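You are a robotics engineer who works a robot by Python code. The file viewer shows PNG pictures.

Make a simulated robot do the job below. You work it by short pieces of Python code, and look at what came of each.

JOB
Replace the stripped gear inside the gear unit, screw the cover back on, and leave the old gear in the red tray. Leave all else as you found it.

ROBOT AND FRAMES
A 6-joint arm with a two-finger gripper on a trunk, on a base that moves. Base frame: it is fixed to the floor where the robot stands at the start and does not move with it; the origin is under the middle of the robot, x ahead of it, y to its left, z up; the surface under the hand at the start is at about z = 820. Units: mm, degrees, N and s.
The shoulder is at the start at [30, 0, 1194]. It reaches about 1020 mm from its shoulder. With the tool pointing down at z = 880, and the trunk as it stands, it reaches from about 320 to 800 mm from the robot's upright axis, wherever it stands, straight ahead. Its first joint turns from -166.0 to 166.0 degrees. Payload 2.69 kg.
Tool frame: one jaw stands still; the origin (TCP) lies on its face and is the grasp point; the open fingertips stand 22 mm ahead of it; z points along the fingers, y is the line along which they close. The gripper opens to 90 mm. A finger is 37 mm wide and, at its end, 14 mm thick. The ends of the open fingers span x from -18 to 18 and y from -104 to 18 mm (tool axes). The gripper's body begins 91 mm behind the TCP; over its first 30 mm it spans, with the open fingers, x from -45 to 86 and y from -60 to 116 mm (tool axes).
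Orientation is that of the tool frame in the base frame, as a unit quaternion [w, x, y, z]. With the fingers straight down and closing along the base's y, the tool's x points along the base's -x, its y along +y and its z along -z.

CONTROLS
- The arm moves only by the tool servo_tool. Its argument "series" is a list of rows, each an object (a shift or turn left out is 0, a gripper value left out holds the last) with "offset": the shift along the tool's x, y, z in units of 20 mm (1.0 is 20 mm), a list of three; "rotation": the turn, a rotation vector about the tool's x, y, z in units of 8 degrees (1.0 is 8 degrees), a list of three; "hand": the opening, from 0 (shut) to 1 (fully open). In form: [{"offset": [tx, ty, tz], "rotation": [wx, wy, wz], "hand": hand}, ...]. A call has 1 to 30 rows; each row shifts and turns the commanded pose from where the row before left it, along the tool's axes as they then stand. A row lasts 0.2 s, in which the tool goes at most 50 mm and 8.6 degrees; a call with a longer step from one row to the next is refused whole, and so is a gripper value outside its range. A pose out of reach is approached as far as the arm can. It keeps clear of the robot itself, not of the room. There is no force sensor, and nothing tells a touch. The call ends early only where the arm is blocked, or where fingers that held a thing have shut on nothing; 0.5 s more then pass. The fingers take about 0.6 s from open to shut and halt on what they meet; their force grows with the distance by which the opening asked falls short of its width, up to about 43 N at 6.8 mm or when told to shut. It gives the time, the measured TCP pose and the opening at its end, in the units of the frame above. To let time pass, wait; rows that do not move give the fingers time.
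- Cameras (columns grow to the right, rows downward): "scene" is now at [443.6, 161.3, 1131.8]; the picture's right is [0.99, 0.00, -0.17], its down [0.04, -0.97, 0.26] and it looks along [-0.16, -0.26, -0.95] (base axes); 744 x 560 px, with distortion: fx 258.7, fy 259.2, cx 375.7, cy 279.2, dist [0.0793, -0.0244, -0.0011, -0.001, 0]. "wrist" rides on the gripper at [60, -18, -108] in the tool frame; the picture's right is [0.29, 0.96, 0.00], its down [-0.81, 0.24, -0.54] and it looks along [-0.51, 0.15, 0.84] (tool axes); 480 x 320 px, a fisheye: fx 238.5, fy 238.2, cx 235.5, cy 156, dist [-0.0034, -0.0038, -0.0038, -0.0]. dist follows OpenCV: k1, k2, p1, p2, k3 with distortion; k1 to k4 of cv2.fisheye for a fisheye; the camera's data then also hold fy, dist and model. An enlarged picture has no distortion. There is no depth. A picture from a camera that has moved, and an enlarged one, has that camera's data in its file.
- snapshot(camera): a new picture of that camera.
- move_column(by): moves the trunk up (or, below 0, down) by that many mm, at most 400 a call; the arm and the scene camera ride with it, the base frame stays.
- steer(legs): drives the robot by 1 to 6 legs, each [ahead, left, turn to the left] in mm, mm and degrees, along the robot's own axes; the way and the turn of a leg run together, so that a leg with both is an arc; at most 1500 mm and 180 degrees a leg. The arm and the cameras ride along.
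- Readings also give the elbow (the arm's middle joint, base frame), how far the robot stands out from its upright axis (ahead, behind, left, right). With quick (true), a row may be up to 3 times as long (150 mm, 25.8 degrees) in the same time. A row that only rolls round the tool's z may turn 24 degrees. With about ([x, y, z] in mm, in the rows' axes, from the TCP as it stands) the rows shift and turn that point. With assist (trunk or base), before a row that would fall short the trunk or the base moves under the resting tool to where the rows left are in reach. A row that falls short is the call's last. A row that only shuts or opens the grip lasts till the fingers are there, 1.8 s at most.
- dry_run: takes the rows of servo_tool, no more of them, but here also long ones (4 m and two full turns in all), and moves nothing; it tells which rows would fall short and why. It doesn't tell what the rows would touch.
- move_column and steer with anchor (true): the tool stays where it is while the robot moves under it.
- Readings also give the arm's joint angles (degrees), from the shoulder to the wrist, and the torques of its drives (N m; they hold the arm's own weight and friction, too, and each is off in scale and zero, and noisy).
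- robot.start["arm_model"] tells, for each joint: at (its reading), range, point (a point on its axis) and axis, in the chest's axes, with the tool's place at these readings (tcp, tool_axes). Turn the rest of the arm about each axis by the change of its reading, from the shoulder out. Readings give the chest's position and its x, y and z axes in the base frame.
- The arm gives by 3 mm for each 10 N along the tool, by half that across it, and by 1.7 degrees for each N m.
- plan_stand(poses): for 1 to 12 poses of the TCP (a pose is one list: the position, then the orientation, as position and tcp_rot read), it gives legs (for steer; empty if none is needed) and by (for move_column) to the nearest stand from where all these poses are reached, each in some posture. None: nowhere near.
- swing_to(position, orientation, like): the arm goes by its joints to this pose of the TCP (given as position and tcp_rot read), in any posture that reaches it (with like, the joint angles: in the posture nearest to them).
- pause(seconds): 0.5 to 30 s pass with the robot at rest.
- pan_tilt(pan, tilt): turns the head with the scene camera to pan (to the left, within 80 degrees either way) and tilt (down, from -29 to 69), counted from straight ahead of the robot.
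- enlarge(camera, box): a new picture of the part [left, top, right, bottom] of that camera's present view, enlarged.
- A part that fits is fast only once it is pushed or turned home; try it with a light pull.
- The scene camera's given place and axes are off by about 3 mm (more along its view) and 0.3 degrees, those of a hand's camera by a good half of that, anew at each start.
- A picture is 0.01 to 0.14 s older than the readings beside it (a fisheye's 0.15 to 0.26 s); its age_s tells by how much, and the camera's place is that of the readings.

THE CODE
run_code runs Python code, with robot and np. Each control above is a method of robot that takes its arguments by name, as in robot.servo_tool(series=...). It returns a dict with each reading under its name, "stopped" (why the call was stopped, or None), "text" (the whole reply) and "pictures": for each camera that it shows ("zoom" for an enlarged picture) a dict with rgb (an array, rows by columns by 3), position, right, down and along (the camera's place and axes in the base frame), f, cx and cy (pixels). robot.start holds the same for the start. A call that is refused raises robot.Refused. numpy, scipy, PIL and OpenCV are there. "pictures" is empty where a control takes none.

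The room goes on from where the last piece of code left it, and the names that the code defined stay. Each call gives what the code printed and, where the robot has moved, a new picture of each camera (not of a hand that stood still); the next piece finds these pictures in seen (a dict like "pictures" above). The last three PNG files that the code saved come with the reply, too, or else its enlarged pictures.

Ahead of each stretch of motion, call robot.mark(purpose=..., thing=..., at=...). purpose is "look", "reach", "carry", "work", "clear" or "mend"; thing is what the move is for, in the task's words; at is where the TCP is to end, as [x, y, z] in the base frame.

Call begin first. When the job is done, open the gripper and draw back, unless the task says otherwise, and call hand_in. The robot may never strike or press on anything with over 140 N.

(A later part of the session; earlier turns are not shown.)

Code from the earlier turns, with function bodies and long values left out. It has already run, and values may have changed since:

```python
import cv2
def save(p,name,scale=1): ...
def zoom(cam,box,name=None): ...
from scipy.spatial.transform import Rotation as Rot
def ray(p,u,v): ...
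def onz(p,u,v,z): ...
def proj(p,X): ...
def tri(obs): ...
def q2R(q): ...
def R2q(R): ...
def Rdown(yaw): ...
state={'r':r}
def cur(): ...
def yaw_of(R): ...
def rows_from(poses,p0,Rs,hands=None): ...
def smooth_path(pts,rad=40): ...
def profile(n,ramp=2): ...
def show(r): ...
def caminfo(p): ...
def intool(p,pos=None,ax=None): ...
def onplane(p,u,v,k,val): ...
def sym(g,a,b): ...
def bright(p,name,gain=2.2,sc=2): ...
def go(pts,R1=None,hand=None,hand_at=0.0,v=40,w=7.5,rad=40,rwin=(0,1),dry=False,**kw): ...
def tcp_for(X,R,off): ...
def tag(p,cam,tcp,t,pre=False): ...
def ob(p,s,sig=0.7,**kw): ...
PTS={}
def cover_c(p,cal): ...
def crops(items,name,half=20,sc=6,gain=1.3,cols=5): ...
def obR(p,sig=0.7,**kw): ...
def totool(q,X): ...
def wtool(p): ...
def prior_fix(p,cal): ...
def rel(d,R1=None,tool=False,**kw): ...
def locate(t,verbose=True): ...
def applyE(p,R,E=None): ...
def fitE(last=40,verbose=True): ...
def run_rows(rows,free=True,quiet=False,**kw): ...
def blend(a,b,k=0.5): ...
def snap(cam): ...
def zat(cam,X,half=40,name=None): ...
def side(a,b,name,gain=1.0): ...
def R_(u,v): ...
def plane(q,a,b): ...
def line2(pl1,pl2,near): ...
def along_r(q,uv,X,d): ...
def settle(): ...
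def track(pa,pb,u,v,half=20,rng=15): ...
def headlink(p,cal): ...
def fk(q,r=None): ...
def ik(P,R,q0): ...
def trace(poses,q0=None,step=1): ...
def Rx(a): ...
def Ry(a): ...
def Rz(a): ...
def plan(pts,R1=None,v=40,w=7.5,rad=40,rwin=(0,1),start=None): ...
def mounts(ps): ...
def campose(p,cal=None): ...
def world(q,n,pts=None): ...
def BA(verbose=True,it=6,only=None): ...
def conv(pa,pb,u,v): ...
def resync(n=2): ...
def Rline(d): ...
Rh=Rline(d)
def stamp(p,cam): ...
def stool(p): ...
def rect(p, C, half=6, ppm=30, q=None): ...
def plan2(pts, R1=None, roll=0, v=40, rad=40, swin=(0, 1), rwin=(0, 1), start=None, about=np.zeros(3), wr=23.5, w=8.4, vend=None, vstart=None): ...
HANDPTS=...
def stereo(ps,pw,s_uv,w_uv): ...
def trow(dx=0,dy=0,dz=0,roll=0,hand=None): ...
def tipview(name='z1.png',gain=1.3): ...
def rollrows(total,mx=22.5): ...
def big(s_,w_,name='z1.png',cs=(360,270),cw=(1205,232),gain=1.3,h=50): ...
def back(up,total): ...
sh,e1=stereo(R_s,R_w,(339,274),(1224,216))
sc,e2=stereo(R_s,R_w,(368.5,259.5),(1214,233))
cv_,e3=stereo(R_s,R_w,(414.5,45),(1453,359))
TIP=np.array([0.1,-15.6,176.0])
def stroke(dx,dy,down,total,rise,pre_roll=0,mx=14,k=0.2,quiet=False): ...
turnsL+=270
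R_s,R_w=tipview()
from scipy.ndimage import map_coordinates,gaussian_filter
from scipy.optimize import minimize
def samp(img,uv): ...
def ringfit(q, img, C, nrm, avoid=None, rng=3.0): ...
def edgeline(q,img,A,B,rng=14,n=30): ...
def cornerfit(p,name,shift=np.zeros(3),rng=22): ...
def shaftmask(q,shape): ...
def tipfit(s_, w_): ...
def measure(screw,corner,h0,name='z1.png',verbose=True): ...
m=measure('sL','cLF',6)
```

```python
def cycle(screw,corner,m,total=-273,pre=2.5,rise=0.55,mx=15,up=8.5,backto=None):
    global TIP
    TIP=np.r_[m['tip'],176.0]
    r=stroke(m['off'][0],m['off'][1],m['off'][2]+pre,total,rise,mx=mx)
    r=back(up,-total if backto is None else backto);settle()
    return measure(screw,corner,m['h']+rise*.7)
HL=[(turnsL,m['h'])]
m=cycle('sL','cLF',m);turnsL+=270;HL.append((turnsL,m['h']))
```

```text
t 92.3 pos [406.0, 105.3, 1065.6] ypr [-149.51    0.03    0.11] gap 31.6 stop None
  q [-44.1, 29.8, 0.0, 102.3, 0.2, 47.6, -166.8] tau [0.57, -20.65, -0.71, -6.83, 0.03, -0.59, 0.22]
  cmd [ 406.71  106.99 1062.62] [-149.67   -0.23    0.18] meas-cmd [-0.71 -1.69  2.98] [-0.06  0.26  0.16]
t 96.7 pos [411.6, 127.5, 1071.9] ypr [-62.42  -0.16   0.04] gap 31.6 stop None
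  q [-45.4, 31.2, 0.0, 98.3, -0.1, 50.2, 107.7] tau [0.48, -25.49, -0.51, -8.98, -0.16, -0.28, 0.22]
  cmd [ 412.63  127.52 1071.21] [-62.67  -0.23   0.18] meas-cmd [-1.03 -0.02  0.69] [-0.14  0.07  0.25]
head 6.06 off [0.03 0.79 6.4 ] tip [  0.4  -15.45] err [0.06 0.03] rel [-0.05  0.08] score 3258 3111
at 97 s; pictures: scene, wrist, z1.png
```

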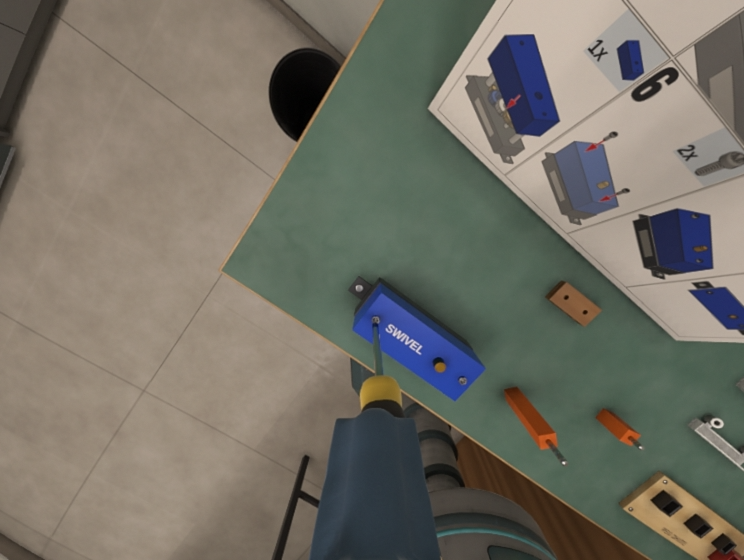

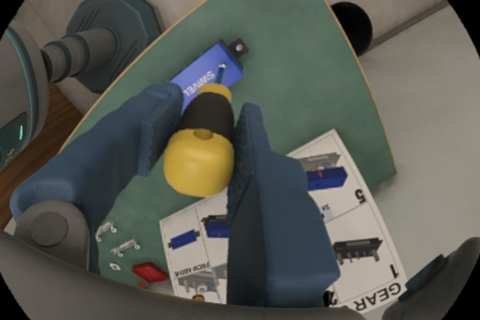

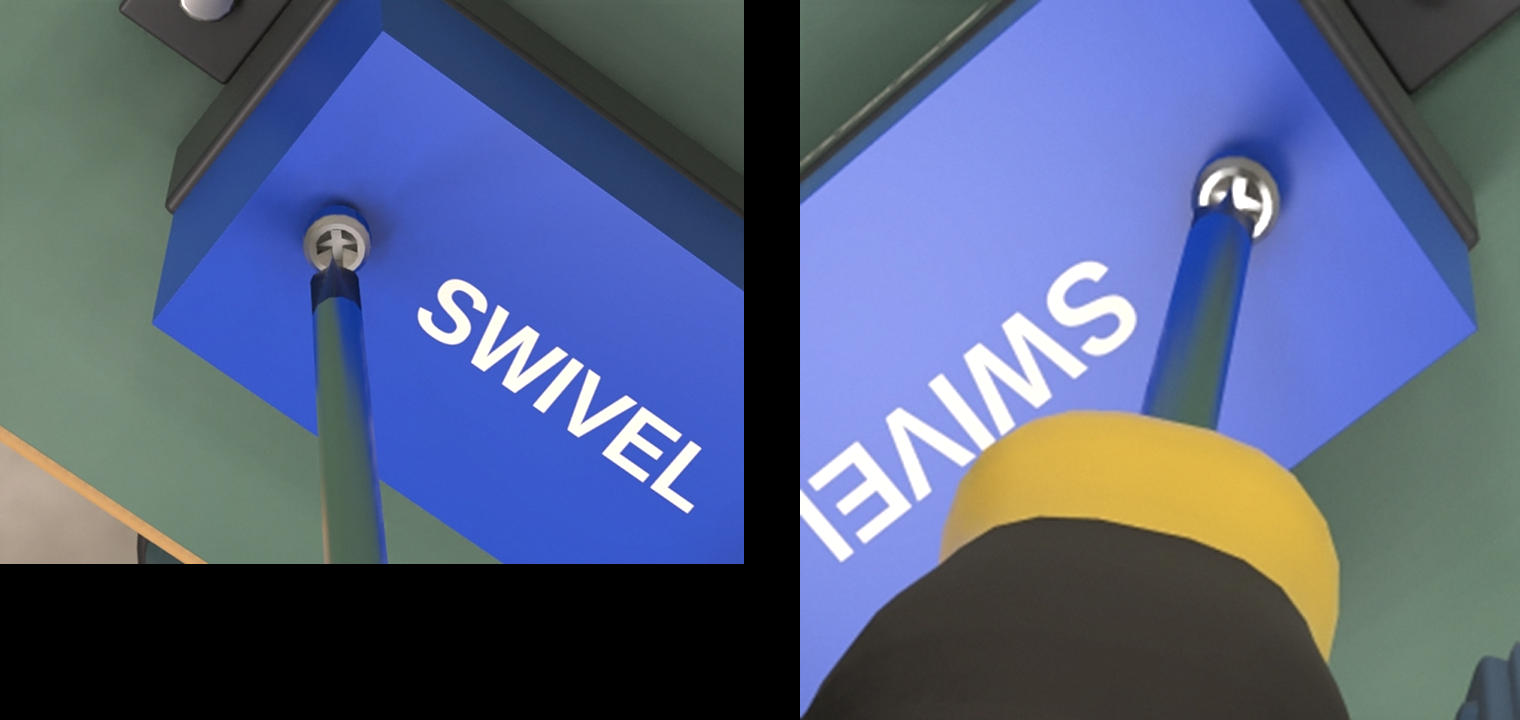

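```python
m=cycle('sL','cLF',m,rise=0.35);turnsL+=270;HL.append((turnsL,m['h']));print(HL)
```

```text
t 102.2 pos [404.2, 106.6, 1065.6] ypr [-149.15   -0.42   -0.24] gap 31.6 stop None
  q [-44.6, 29.7, 0.0, 102.4, -0.6, 47.7, -166.0] tau [-0.06, -21.74, -0.11, -7.42, 0.21, -0.72, 0.22]
  cmd [ 406.9   107.66 1062.58] [-149.67   -0.23    0.18] meas-cmd [-2.7  -1.06  3.02] [-0.42 -0.2   0.52]
t 106.5 pos [413.0, 128.9, 1071.5] ypr [-62.1   -0.22   0.14] gap 31.6 stop None
  q [-45.3, 31.4, 0.0, 98.0, 0.0, 50.2, 107.3] tau [0.58, -23.99, -1.29, -8.65, -0.16, -0.14, 0.39]
  cmd [ 413.32  127.91 1071.16] [-62.67  -0.23   0.18] meas-cmd [-0.32  0.99  0.34] [-0.04  0.01  0.56]
head 6.26 off [-1.27 -1.91  5.96] tip [  1.15 -15.25] err [0.09 0.1 ] rel [-0.26 -0.27] score 2256 3527
[(855, np.float64(5.749975405317173)), (1125, np.float64(6.060490707470649)), (1395, np.float64(6.256348634341748))]
at 107 s; pictures: scene, wrist, z1.png
```

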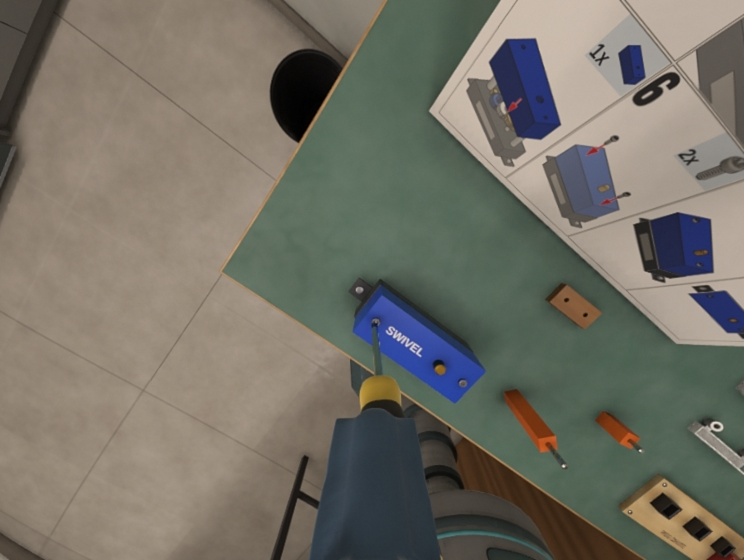

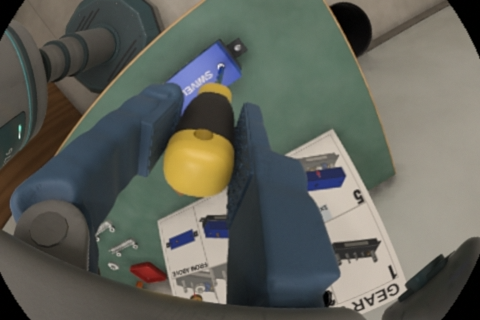

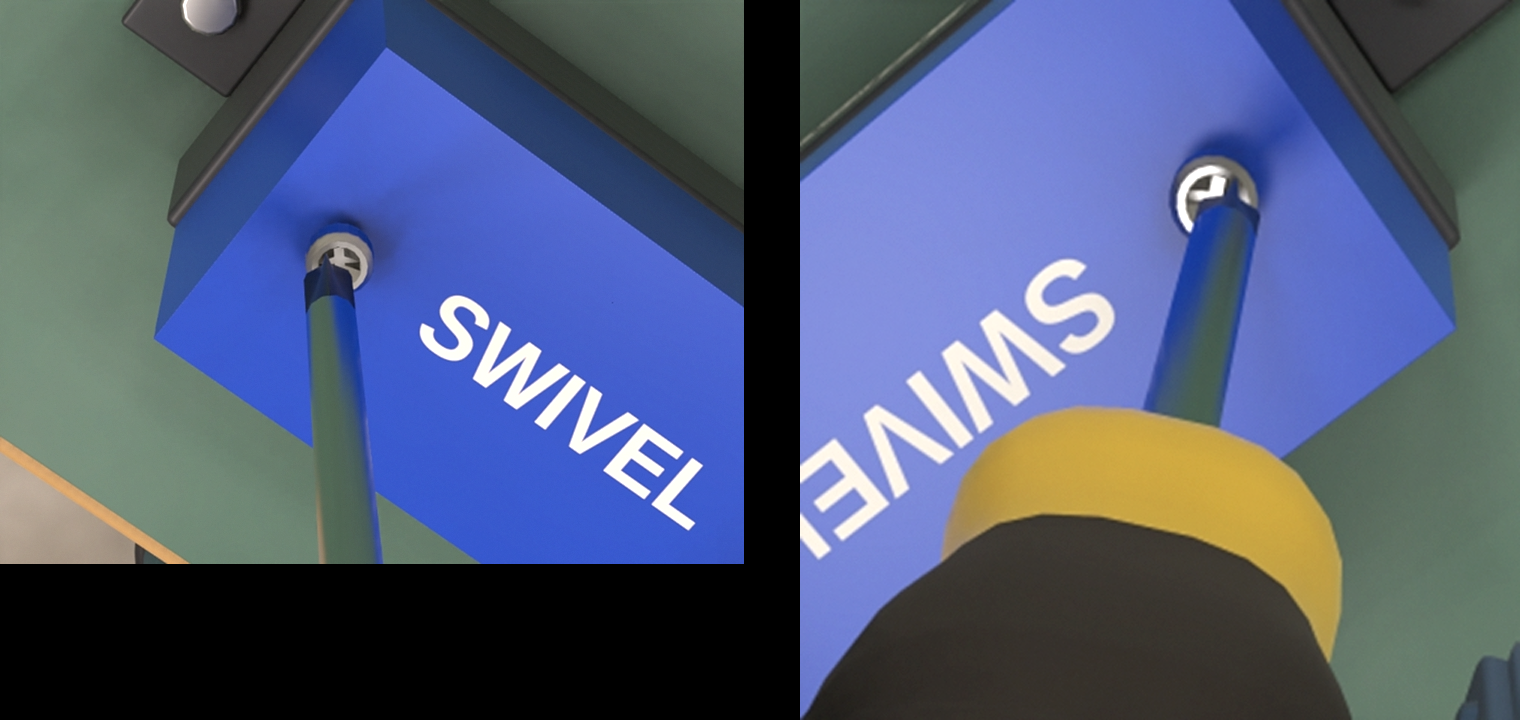

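```python
ML=[m]
m=cycle('sL','cLF',m,rise=0.3,mx=14,up=10.5);turnsL+=270;HL.append((turnsL,m['h']));ML.append(m)
def heads(ms,name='z2.png'):
    save(np.vstack([np.hstack([cv2.resize(cv2.getRectSubPix(x[k]['rgb'],(100,100),tuple(float(t) for t in x[c])),(400,400),interpolation=cv2.INTER_CUBIC) for x in ms]) for k,c in(('s','a'),('w','b'))]),name)
heads(ML)
```

```text
t 112.5 pos [404.4, 105.8, 1064.4] ypr [-149.4    -0.41    0.23] gap 31.6 stop None
  q [-44.4, 29.4, 0.0, 102.7, -0.2, 47.3, -166.2] tau [0.81, -21.1, 0.04, -6.68, -0.05, -0.36, 0.09]
  cmd [ 404.87  106.21 1062.9 ] [-149.67   -0.23    0.18] meas-cmd [-0.47 -0.41  1.5 ] [ 0.05 -0.19  0.27]
t 116.1 pos [412.1, 125.8, 1072.8] ypr [-62.26  -0.22   0.14] gap 31.0 stop None
  q [-45.3, 31.1, 0.0, 98.3, 0.0, 50.3, 107.3] tau [1.77, -25.15, -0.33, -8.5, -0.05, -0.27, 0.05]
  cmd [ 412.2   125.9  1073.49] [-62.67  -0.23   0.18] meas-cmd [-0.1  -0.1  -0.69] [-0.04  0.01  0.41]
head 6.78 off [0.27 0.42 7.47] tip [  1.25 -15.25] err [0.05 0.02] rel [-0.09  0.46] score 3379 3252
at 117 s; pictures: scene, wrist, z1.png, z2.png
```

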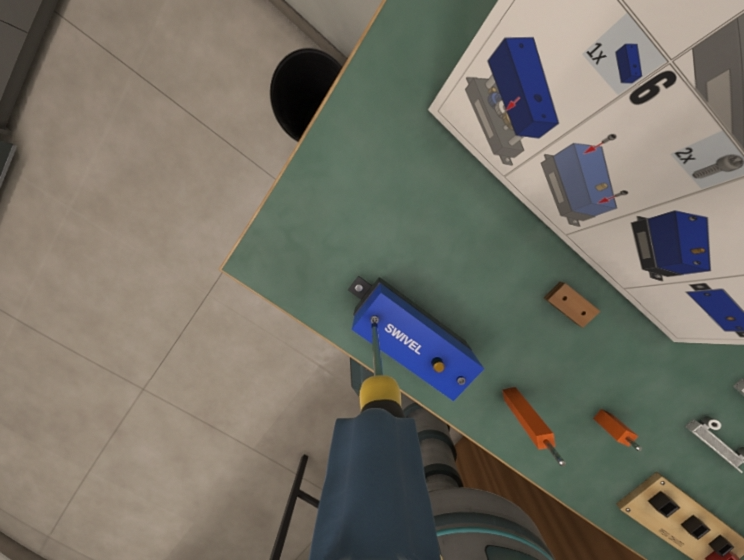

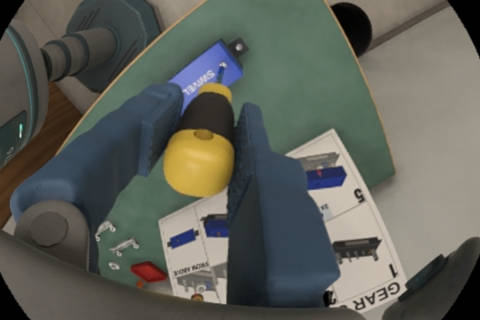

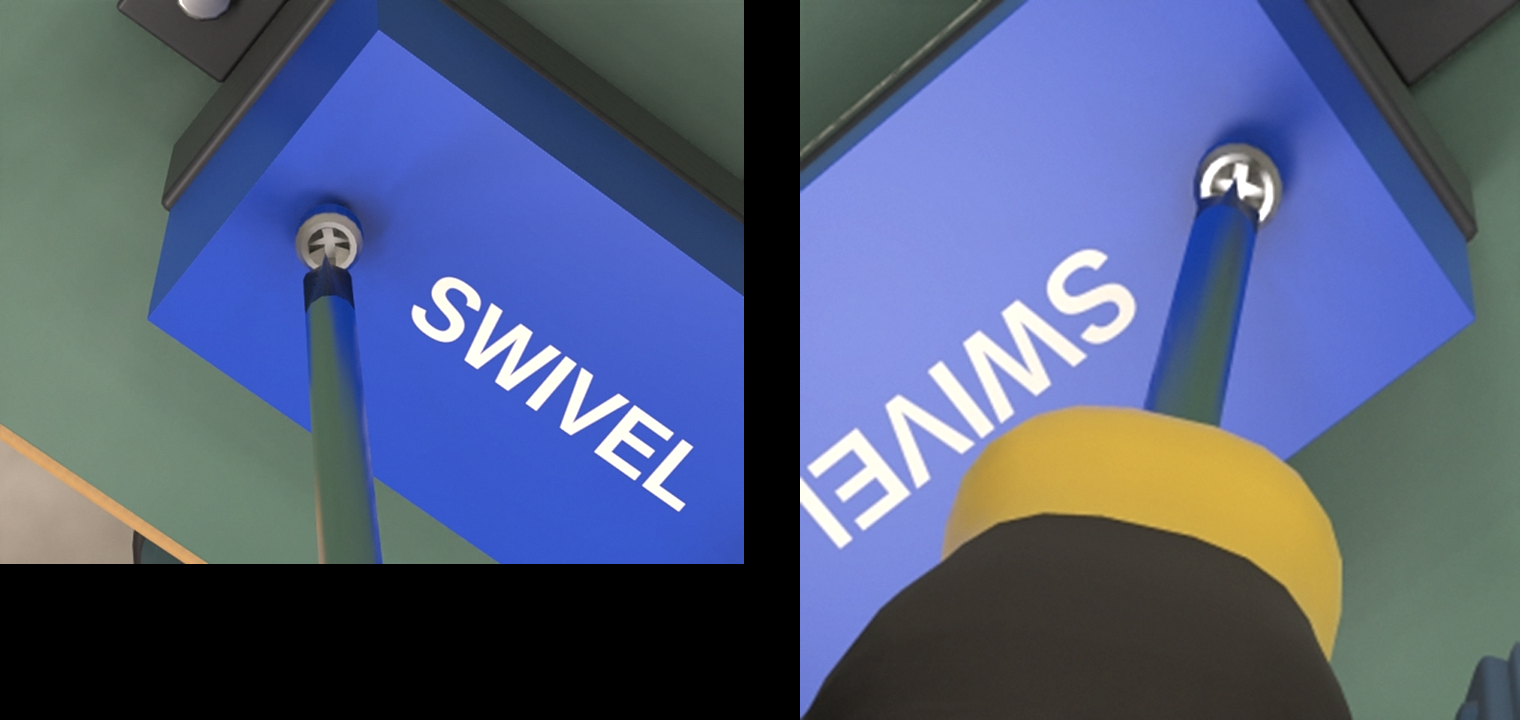

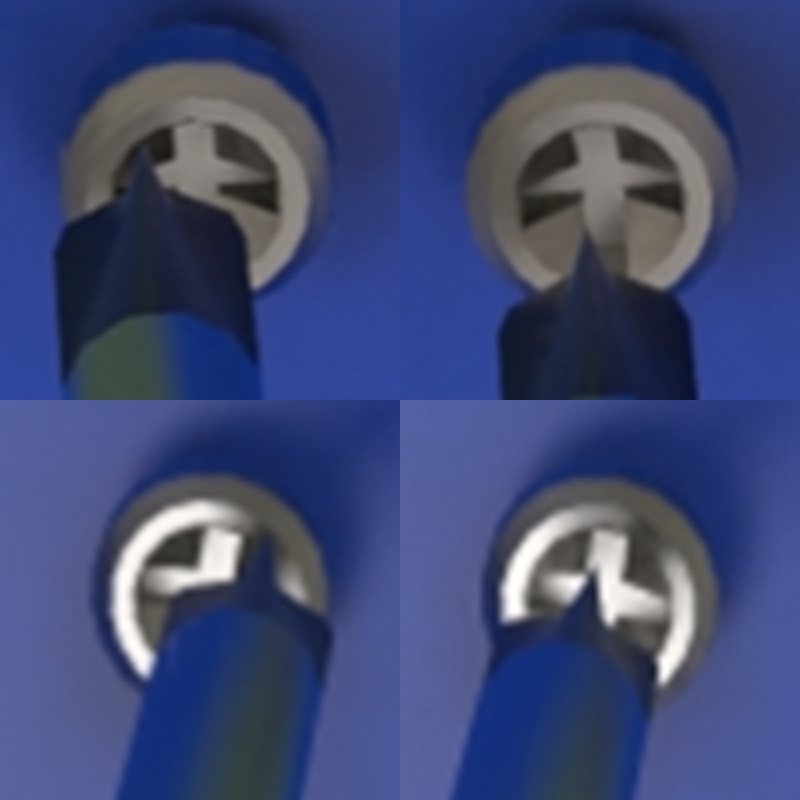

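```python
def ringfine(q,img,C,c,avoid):
    a=np.linspace(0,2*np.pi,96,endpoint=False);u=np.stack([np.cos(a),np.sin(a),0*a],1);c0=proj(q,C);U=proj(q,C+3*u)-c0;U/=3
    g=gaussian_filter(img[...,0].astype(float),0.6);c=np.array(c,float)
    for it in range(4):
        A=[];b=[];W=[]
        for kk,(r0,sg) in enumerate(((2.8,1),(3.65,-1))):
            rs=np.arange(r0-.5,r0+.5,.02)
            for i in range(len(a)):
                if samp(avoid,(c+U[i]*r0)[None])[0]>.1: continue
                pr=np.gradient(gaussian_filter(samp(g,c+np.outer(rs,U[i])),2))*sg;j=pr.argmax()
                if j in(0,len(rs)-1) or pr[j]<.6: continue
                A.append([u[i,0],u[i,1],kk==0,kk==1]);b.append(rs[j]-r0);W.append(min(pr[j],3)**.5)
        A=np.array(A+[[0,0,1,1]],float);b=np.array(b+[0]);W=np.array(W+[3.]);wt=W
        for k in range(5):
            x=np.linalg.lstsq(A*wt[:,None],b*wt,rcond=None)[0];wt=W/np.sqrt(1+((A@x-b)/.06)**2);wt[-1]=3
        c=c+proj(q,C+[x[0],x[1],0])-c0
    return c,x[2:]
def analyse(s_,w_,screw,corner,h0,verbose=True):
    global TIP
    keep=TIP;tp=tipfit(s_,w_);TIP=np.r_[tp,176.]
    qs,qw=campose(s_),campose(w_)
    Xc,ec=tri([(qs,*cornerfit(s_,corner)),(qw,*cornerfit(w_,corner))])
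    C=PTS[screw]+(Xc-PTS[corner]);C[2]=Xc[2]+h0;ms,mw=shaftmask(stool(s_),s_['rgb'].shape),shaftmask(wtool(w_),w_['rgb'].shape);TIP=keep
    a,sa=ringfit(qs,s_['rgb'],C,np.array([0,0,1.]),ms,rng=1.5);b,sb=ringfit(qw,w_['rgb'],C,np.array([0,0,1.]),mw,rng=1.5)
    a,ra=ringfine(qs,s_['rgb'],C,a,ms);b,rb=ringfine(qw,w_['rgb'],C,b,mw)
    Xs,es=tri([(qs,*a),(qw,*b)]);S=totool(qw,Xs)
    m=dict(h=Xs[2]-Xc[2],off=S-[tp[0],tp[1],173.3],tip=tp,err=(ec[0],es[0]),S=S,Xs=Xs,Xc=Xc,s=s_,w=w_,a=a,b=b)
    if verbose: print('head',round(m['h'],2),'off',m['off'],'tip',tp,'err',np.round(m['err'],2),'rel',(Xs-Xc-PTS[screw]+PTS[corner])[:2],'dr',ra,rb)
    return m
def measure(screw,corner,h0,name='z1.png'): return analyse(*tipview(name),screw,corner,h0)
ML=[analyse(R_s,R_w,'sL','cLF',6)]+[analyse(x['s'],x['w'],'sL','cLF',6.5) for x in ML]
for k in range(2): measure('sL','cLF',6.5)
heads(ML,'z1.png');m=ML[-1]
```

```text
head 5.94 off [0.06 0.06 5.82] tip [ -0.  -15.6] err [0.07 0.04] rel [-0.   0.1] dr [ 0.05 -0.02] [ 0.05 -0.  ]
head 7.05 off [-1.18 -1.6   5.17] tip [  1.15 -15.25] err [0.09 0.07] rel [-0.03 -0.05] dr [ 0.03 -0.03] [ 0.02 -0.01]
head 7.25 off [0.19 0.46 7.  ] tip [  1.25 -15.25] err [0.05 0.04] rel [-0.01  0.4 ] dr [ 0.04 -0.01] [ 0.04 -0.  ]
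head 7.25 off [0.14 0.46 7.  ] tip [  1.3  -15.25] err [0.05 0.04] rel [-0.01  0.4 ] dr [ 0.04 -0.01] [ 0.04 -0.  ]
head 7.24 off [0.14 0.46 7.  ] tip [  1.3  -15.25] err [0.05 0.04] rel [-0.01  0.4 ] dr [ 0.04 -0.01] [ 0.04 -0.  ]
at 117 s; pictures: z1.png
```

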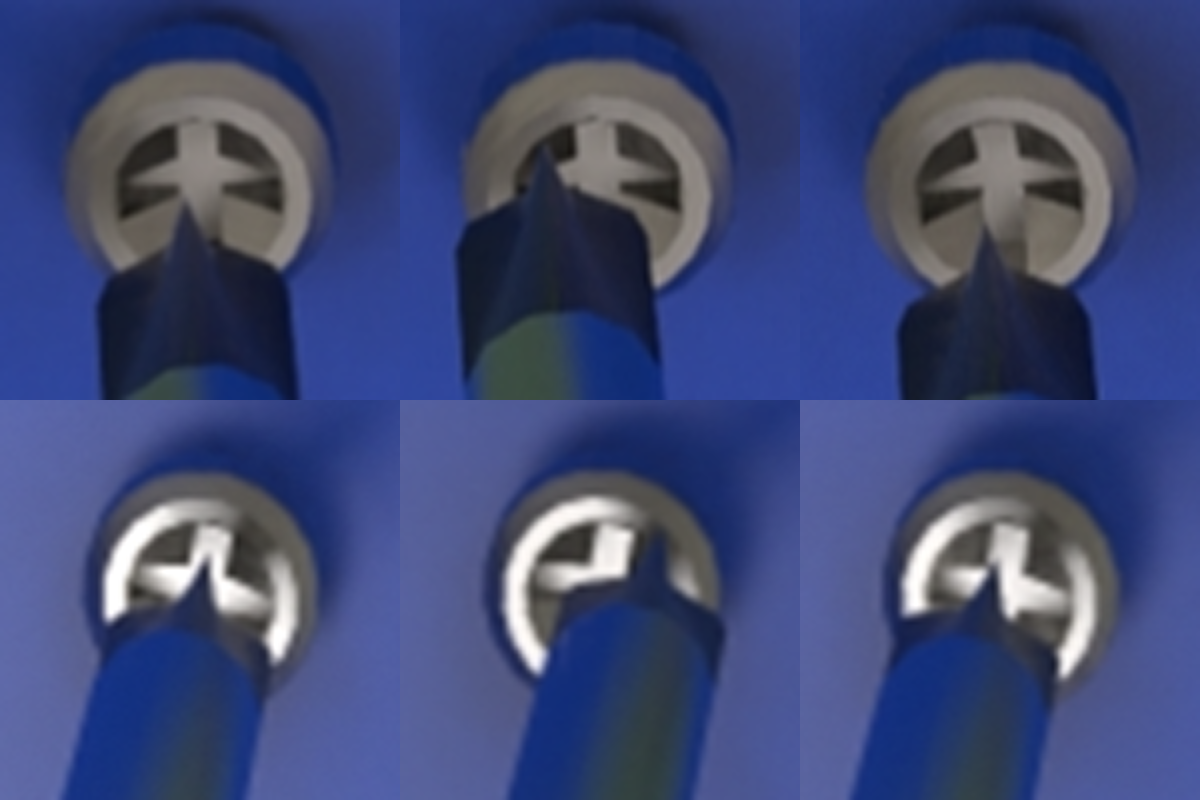

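```python
def move2(pts,R1=None,roll=0,free=True,hand=None,hand_at=0,dry=False,**kw):
    ps,rows=plan2(pts,R1,roll,**kw)
    if hand is not None: rows[min(len(rows)-1,int(hand_at*len(rows)))]['hand']=hand/90
    fast=max(np.linalg.norm(x['rotation'])*8 for x in rows)>8.55
    if dry: print(len(rows),'quick' if fast else '',robot.dry_run(series=rows[:30])['text']);return ps
    assert len(rows)<=30,len(rows)
    return run_rows(rows,free=free,**({'quick':True} if fast else {}))
TIP=np.r_[m['tip'],176.]
p,R=state['cmd'];t0=p+R.apply(TIP)
SL_cmd=p+R.apply(m['S']);SL_cmd[2]-=m['h']-4.2;SL_cmd[1]-=0.35
tR=SL_cmd+PTS['sR']-PTS['sL']+[0,0,6]
robot.mark(purpose='carry',thing='screwdriver to the right cover screw',at=tcp_for(tR,R*Rz(42),TIP).tolist())
r=move2([t0+[0,0,22],tR+[0,0,24],tR],roll=42,about=TIP,v=25,rad=20,vend=8,vstart=10,wr=8.4,rwin=(.05,.9));show(settle())
s_,w_=tipview()
for c in('cRF','cRN'):
    try: m=analyse(s_,w_,'sR',c,4.2)
    except Exception as ex: print(c,repr(ex)[:80])
```

```text
t 118.8 pos [393.9, -5.1, 1071.8] ypr [-104.22   -0.09    0.07] gap 31.0 stop None
  q [-35.5, 20.3, 0.0, 117.0, -0.2, 42.4, 139.6] tau [0.48, -19.69, -0.6, -7.91, -0.04, -0.31, 0.09]
  cmd [ 393.13   -3.88 1072.12] [-104.67   -0.23    0.18] meas-cmd [ 0.77 -1.22 -0.32] [-0.11  0.14  0.45]
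t 119.3 pos [393.9, -5.1, 1072.0] ypr [-104.22   -0.09    0.07] gap 31.0 stop None
  q [-35.5, 20.3, 0.0, 117.0, -0.1, 42.4, 139.5] tau [1.76, -19.79, 0.27, -7.87, -0.02, -0.2, 0.05]
head 4.1 off [ 0.59 -0.84  8.78] tip [  1.2 -15.3] err [0.03 0.03] rel [0.04 0.12] dr [ 0.05 -0.01] [0.04 0.01]
head 3.91 off [ 0.59 -0.84  8.78] tip [  1.2 -15.3] err [0.   0.03] rel [0.02 0.1 ] dr [ 0.05 -0.01] [0.04 0.01]
at 119 s; pictures: scene, wrist, z1.png
```

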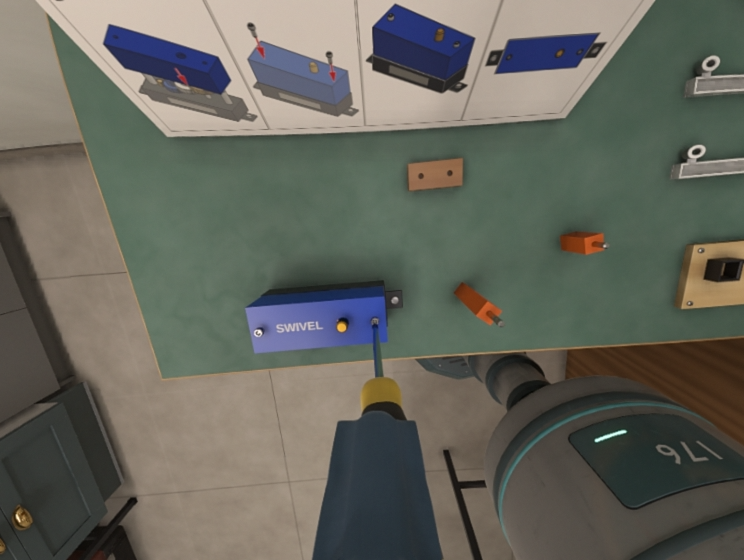

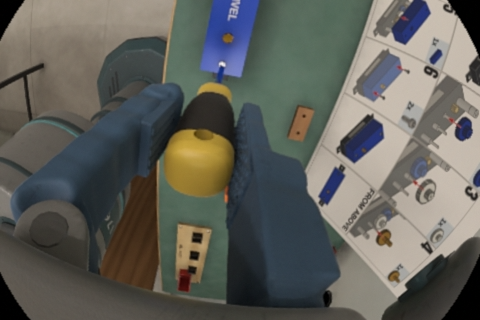

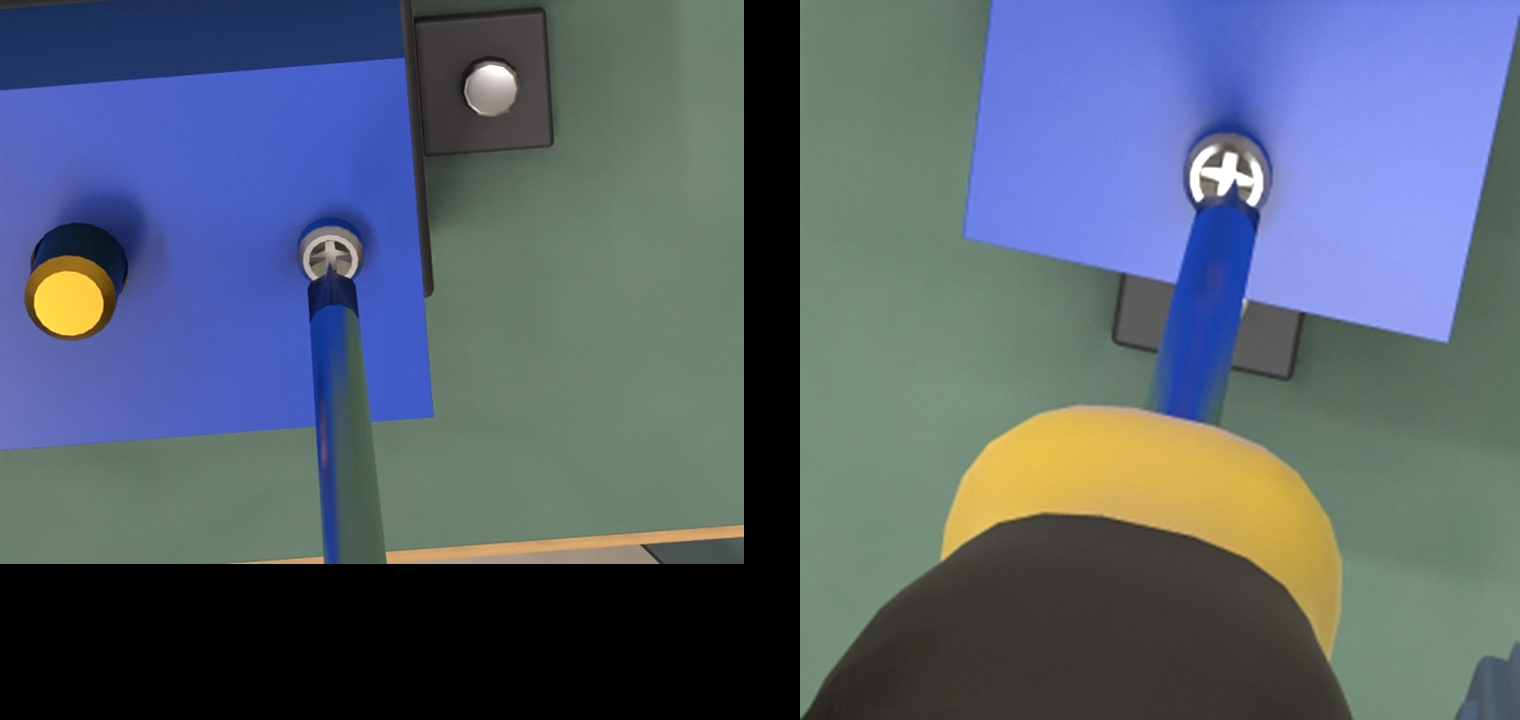

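```python
MR=[m];turnsR=0;TIP=np.r_[m['tip'],176.]
robot.mark(purpose='work',thing='right cover screw: unscrew',at=(state['cmd'][0]-[0,0,11]).tolist())
r=stroke(m['off'][0],m['off'][1],m['off'][2]+3.6,-305,1.0,mx=13.5);turnsR+=305
r=back(10,273);settle()
s_,w_=tipview()
for c in('cRF','cRN'):
    try: m=analyse(s_,w_,'sR',c,4.6)
    except Exception as ex: print(c,repr(ex)[:80])
```

```text
t 125.3 pos [382.2, -13.2, 1063.3] ypr [-159.61    0.34   -0.06] gap 31.0 stop None
  q [-35.3, 20.1, 0.0, 119.4, 0.1, 40.8, -165.4] tau [0.19, -16.11, 0.08, -5.47, -0.09, -0.96, 0.18]
  cmd [ 382.2   -12.8  1060.67] [-159.67   -0.23    0.18] meas-cmd [-0.   -0.4   2.63] [-0.24  0.57  0.06]
t 128.9 pos [394.5, 7.5, 1069.8] ypr [-72.27  -0.05  -0.32] gap 31.0 stop None
  q [-36.7, 21.3, 0.0, 115.9, -0.4, 42.7, 109.1] tau [0.94, -21.03, -0.05, -7.92, -0.06, -0.09, 0.27]
  cmd [ 392.94    5.35 1070.77] [-72.67  -0.23   0.18] meas-cmd [ 1.56  2.15 -0.97] [-0.5   0.18  0.39]
head 4.62 off [-1.3  -0.75  6.17] tip [  2.3 -15. ] err [0.07 0.07] rel [-0.    0.05] dr [ 0.04 -0.02] [ 0.03 -0.04]
head 4.01 off [-1.29 -0.75  6.16] tip [  2.3 -15. ] err [1.88 0.07] rel [0.05 1.96] dr [ 0.04 -0.02] [ 0.03 -0.03]
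at 129 s; pictures: scene, wrist, z1.png
```

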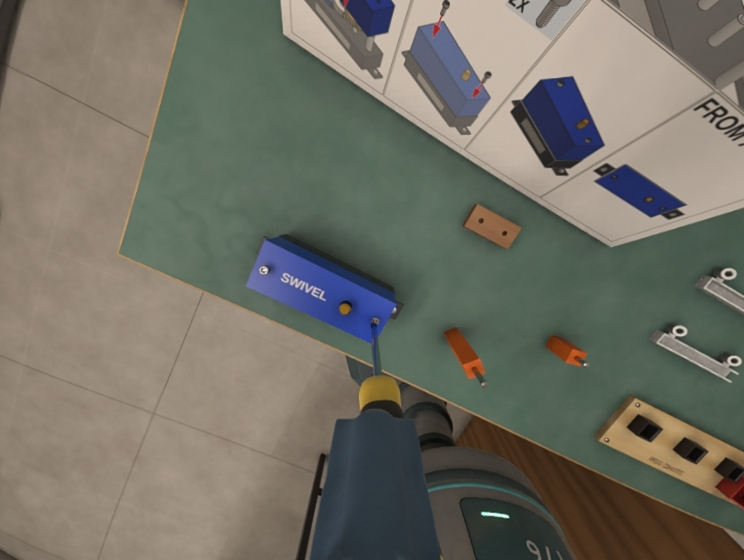

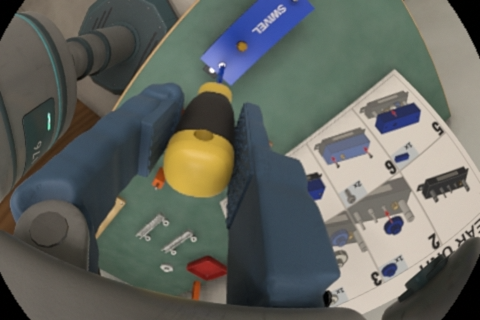

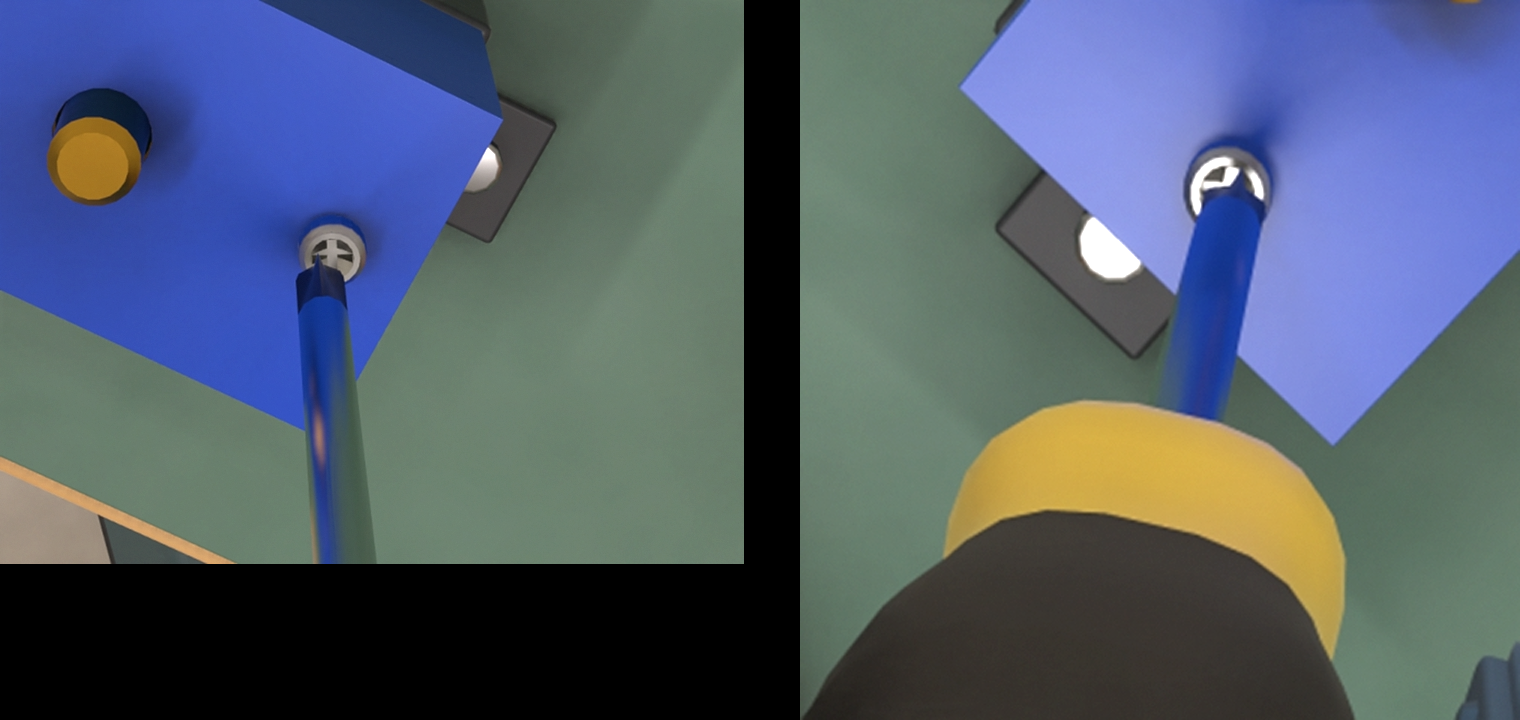

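```python
m=analyse(s_,w_,'sR','cRF',4.6);MR.append(m)
def back(up,total):
    rows=[trow(dz=-up*.5),trow(dz=-up*.4)]+rollrows(total,23);rows[2]['offset']=[0,0,-up*.1/20]
    return run_rows(rows,about=TIP.tolist(),quick=True,quiet=True)
def cycle(screw,corner,m,total=-273,pre=2.3,rise=0.53,mx=14,up=9.5,k=0.29,backto=None):
    global TIP
    TIP=np.r_[m['tip'],176.0]
    r=stroke(m['off'][0],m['off'][1],m['off'][2]+pre,total,rise,mx=mx,k=k,quiet=True)
    print('  end q7',r['joint angles'][6],'tau',r['joint torques'],'dz',round(cur()[0][2]-state['cmd'][0][2],1),r['stopped'])
    assert not r['stopped']
    r=back(up,-total if backto is None else backto);settle()
    return measure(screw,corner,m['h']+rise)
for i in range(4):
    h=m['h'];m=cycle('sR','cRF',m);turnsR+=270;MR.append(m)
    if max(m['err'])>.3 or np.abs(m['off'][:2]).max()>3.5 or abs(m['h']-h-.53)>.3: print('check');break
print(turnsR)
```

```text
head 4.62 off [-1.3  -0.75  6.17] tip [  2.3 -15. ] err [0.07 0.07] rel [-0.    0.05] dr [ 0.04 -0.02] [ 0.03 -0.04]
  end q7 -164.9 tau [0.78, -15.7, 0.1, -6.17, 0.12, -0.45, 0.15] dz 1.0 None
head 5.41 off [0.35 0.12 6.31] tip [  2.  -15.3] err [0.13 0.15] rel [0.1  0.11] dr [ 0.03 -0.02] [0.04 0.  ]
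  end q7 -165.3 tau [0.0, -16.38, -0.19, -6.02, 0.21, -0.14, 0.24] dz 0.4 None
head 5.93 off [0.81 0.53 5.77] tip [  1.65 -15.35] err [0.07 0.07] rel [0.03 0.07] dr [ 0.04 -0.01] [0.05 0.  ]
  end q7 -166.0 tau [0.59, -16.87, -0.77, -7.29, 0.05, -0.64, 0.41] dz -0.9 None
head 6.61 off [-0.6  -0.24  7.01] tip [  1.1  -15.45] err [0.05 0.09] rel [0.06 0.06] dr [ 0.03 -0.02] [-0.04  0.04]
  end q7 -165.1 tau [0.59, -16.97, -0.42, -6.6, 0.11, 0.04, 0.13] dz -1.9 None
head 7.11 off [1.16 0.22 6.69] tip [  0.5  -15.55] err [0.37 0.35] rel [ 0.05 -0.  ] dr [ 0.04 -0.02] [0.06 0.  ]
check
1385
at 167 s; pictures: scene, wrist, z1.png
```

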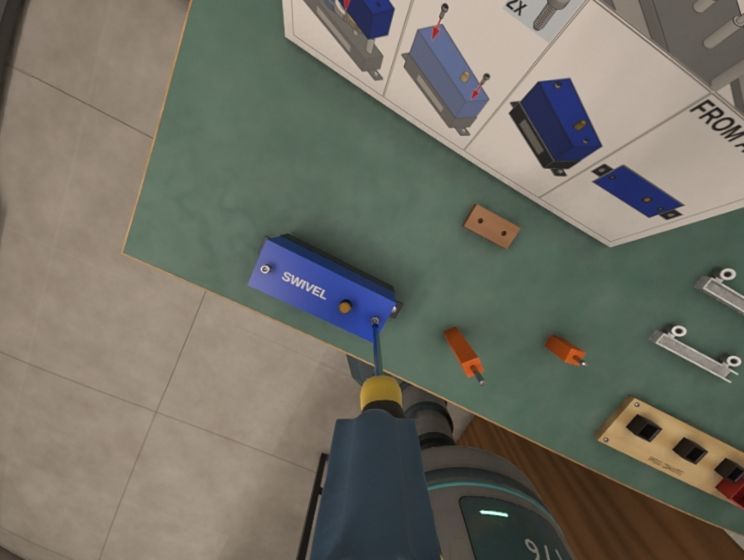

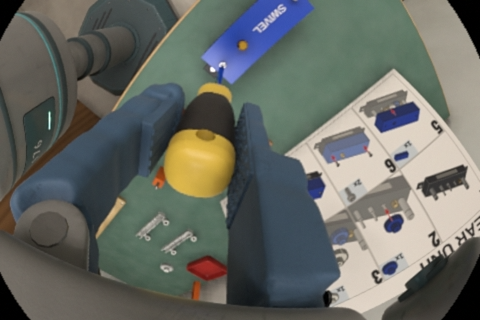

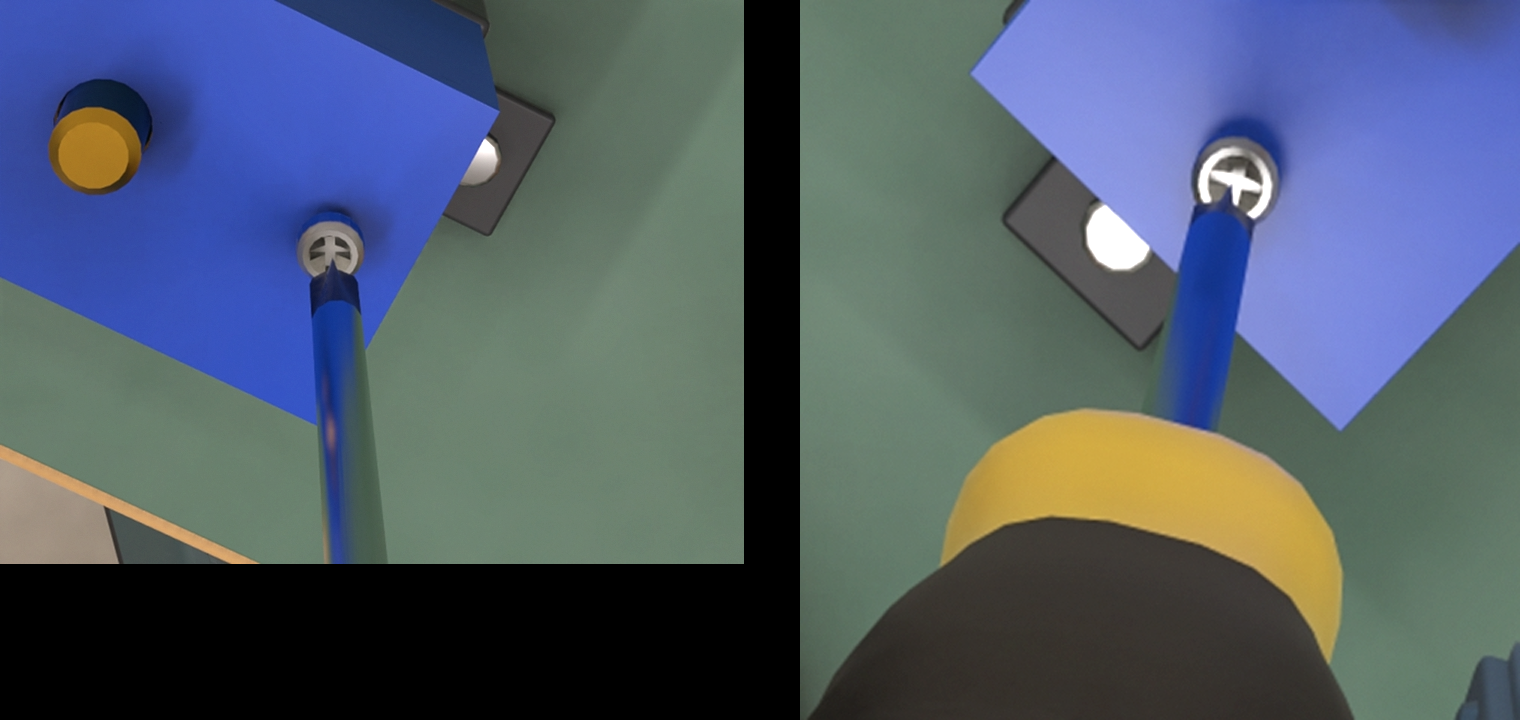

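```python
TIP=np.r_[m['tip'],176.0]
r=stroke(m['off'][0],m['off'][1],m['off'][2]+2.3,-243,0.2,mx=14,k=.29);turnsR+=240
r=run_rows([trow(dz=-5),trow(dz=-7)]);settle()
s_,w_=tipview()
for c in('cRF','cRN'):
    try: m=analyse(s_,w_,'sR',c,7.3)
    except Exception as ex: print(c,repr(ex)[:80])
```

```text
t 172.3 pos [375.1, -13.3, 1065.7] ypr [170.6   -0.35   0.09] gap 31.0 stop None
  q [-36.0, 18.7, 0.0, 121.0, -0.4, 39.9, -134.5] tau [0.05, -17.58, -0.17, -7.47, 0.08, -0.37, 0.14]
  cmd [ 374.6   -13.67 1067.51] [170.33  -0.23   0.18] meas-cmd [ 0.5   0.37 -1.81] [-0.09 -0.13  0.26]
t 173.1 pos [373.4, -13.1, 1076.0] ypr [170.48  -0.35   0.09] gap 31.0 stop None
  q [-35.9, 17.5, 0.0, 120.6, -0.1, 41.4, -134.7] tau [1.13, -17.99, -0.35, -7.94, -0.02, -0.3, 0.15]
  cmd [ 374.55  -13.71 1079.51] [170.33  -0.23   0.18] meas-cmd [-1.15  0.61 -3.51] [-0.09 -0.13  0.15]
cRF error("OpenCV(4.12.0) /io/opencv/modules/imgproc/src/linefit.cpp:618: error: (-2
head 7.43 off [0.58 1.36 9.72] tip [ -0.   -15.75] err [0.03 0.14] rel [-0.15  0.43] dr [ 0.05 -0.  ] [ 0.05 -0.01]
at 174 s; pictures: scene, wrist, z1.png
```

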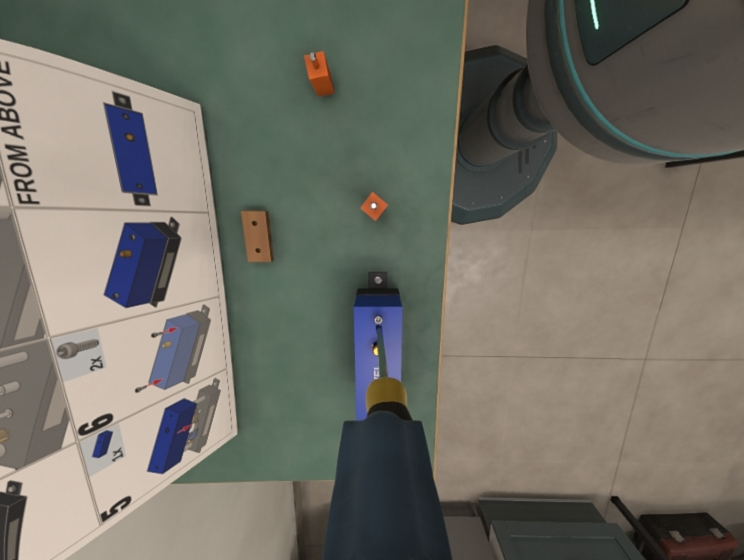

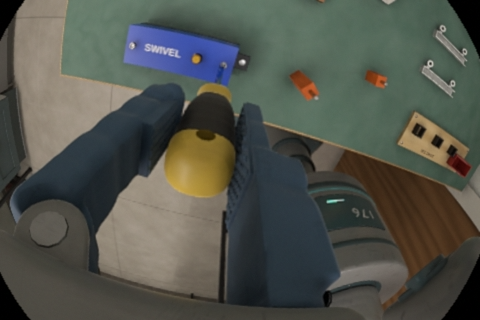

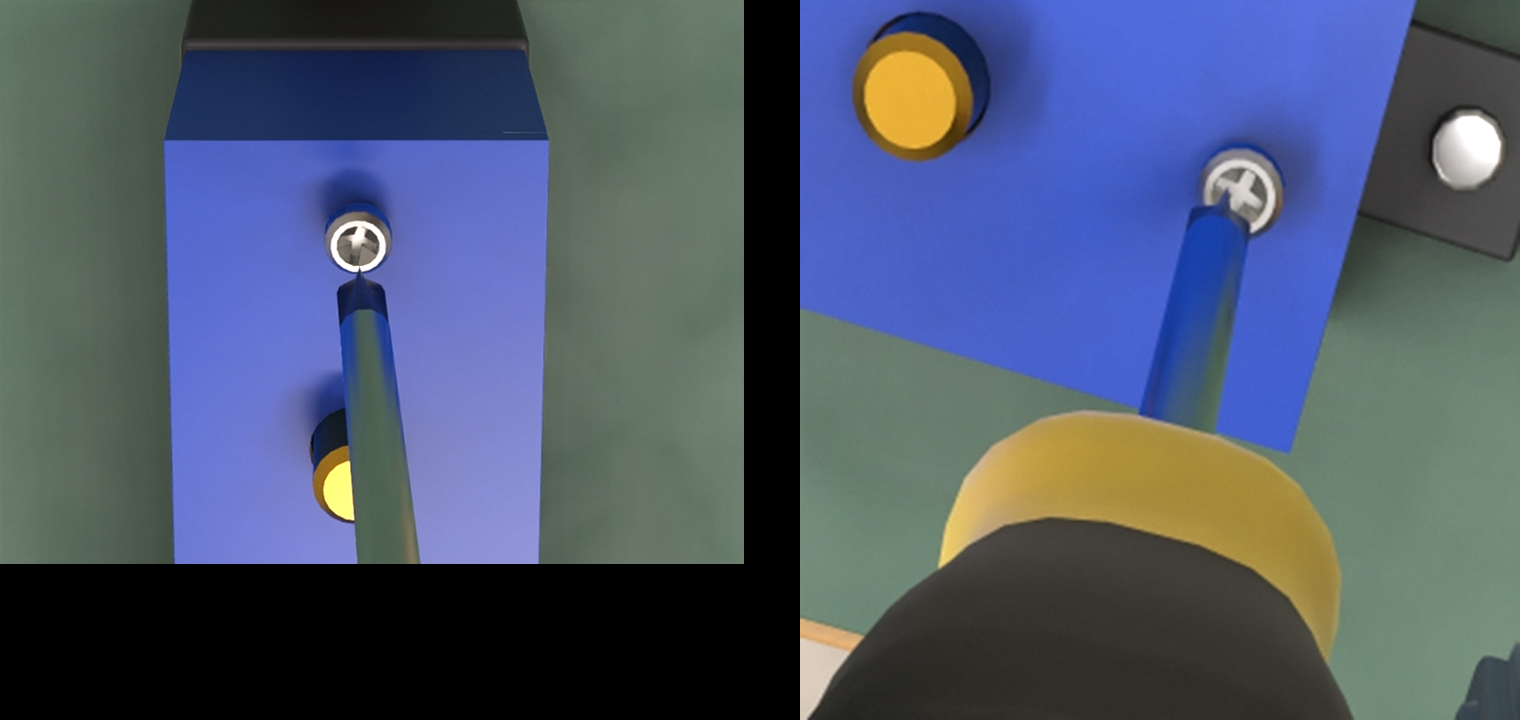

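```python
resync();TIP=np.r_[m['tip'],176.]
PICK=(np.array([314.8,198.2,841.55]),Rh)
def rest_pose(TIPnow,TIP0,PICK):
    g=np.array([-4.5,-16,13.]);a=(TIPnow-g)/np.linalg.norm(TIPnow-g);b=(TIP0-g)/np.linalg.norm(TIP0-g)
    Rn=PICK[1]*Rot.from_rotvec(np.cross(a,b));return PICK[0]+PICK[1].apply(g)-Rn.apply(g),Rn
Tr,Rr=rest_pose(TIP,np.array([-3.9,-17.4,176]),PICK)
p,R=state['cmd'];t0=p+R.apply(TIP);t1=Tr+Rr.apply(TIP);print(Tr,t1)
way=[t0+[0,0,35],[440,130,935],t1+[-3,0,75],t1+[0,0,12]]
kw=dict(about=TIP,v=40,rad=[25,50,35],swin=(0.12,.88),vend=8,vstart=14)
ps=move2(way,Rr,dry=True,**kw);qq=trace(ps,step=0);print(np.abs(np.diff(qq,axis=0)).max(0),[int(min((P_+R_x.apply(HANDPTS))[:,2])) for P_,R_x in ps])
robot.mark(purpose='carry',thing='screwdriver to its rest at the bench edge',at=Tr.tolist())
r=move2(way,Rr,**kw);show(settle())
U_w=zat('wrist',(215,100),70);U_s=zat('scene',(380,400),95);side(U_w,U_s,'z1.png',1.5)
```

```text
[315.07 198.03 841.84] [491.   192.23 826.32]
16  every row is in reach
[ 7.32  9.55  0.    6.63 16.37  7.93 20.91] [1055, 1073, 1083, 1077, 1067, 1055, 1040, 1020, 996, 969, 937, 895, 850, 827, 817, 815]
t 177.0 pos [316.0, 199.0, 852.8] ypr [126.86 -81.37 -52.9 ] gap 31.0 stop None
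  q [-82.6, 77.7, 0.0, 93.7, -90.0, 84.7, -8.5] tau [1.28, -29.94, -0.63, -3.22, -0.21, 1.45, 0.1]
  cmd [315.07 198.03 853.84] [125.58 -81.35 -54.07] meas-cmd [ 0.93  0.97 -1.04] [-0.08  0.14  0.13]
t 177.5 pos [316.2, 198.9, 853.0] ypr [128.08 -81.33 -51.76] gap 31.0 stop None
  q [-82.6, 77.7, 0.0, 93.7, -89.9, 84.6, -8.6] tau [0.9, -29.62, -0.24, -2.15, -0.24, 1.66, 0.11]
at 178 s; pictures: scene, wrist, z1.png
```

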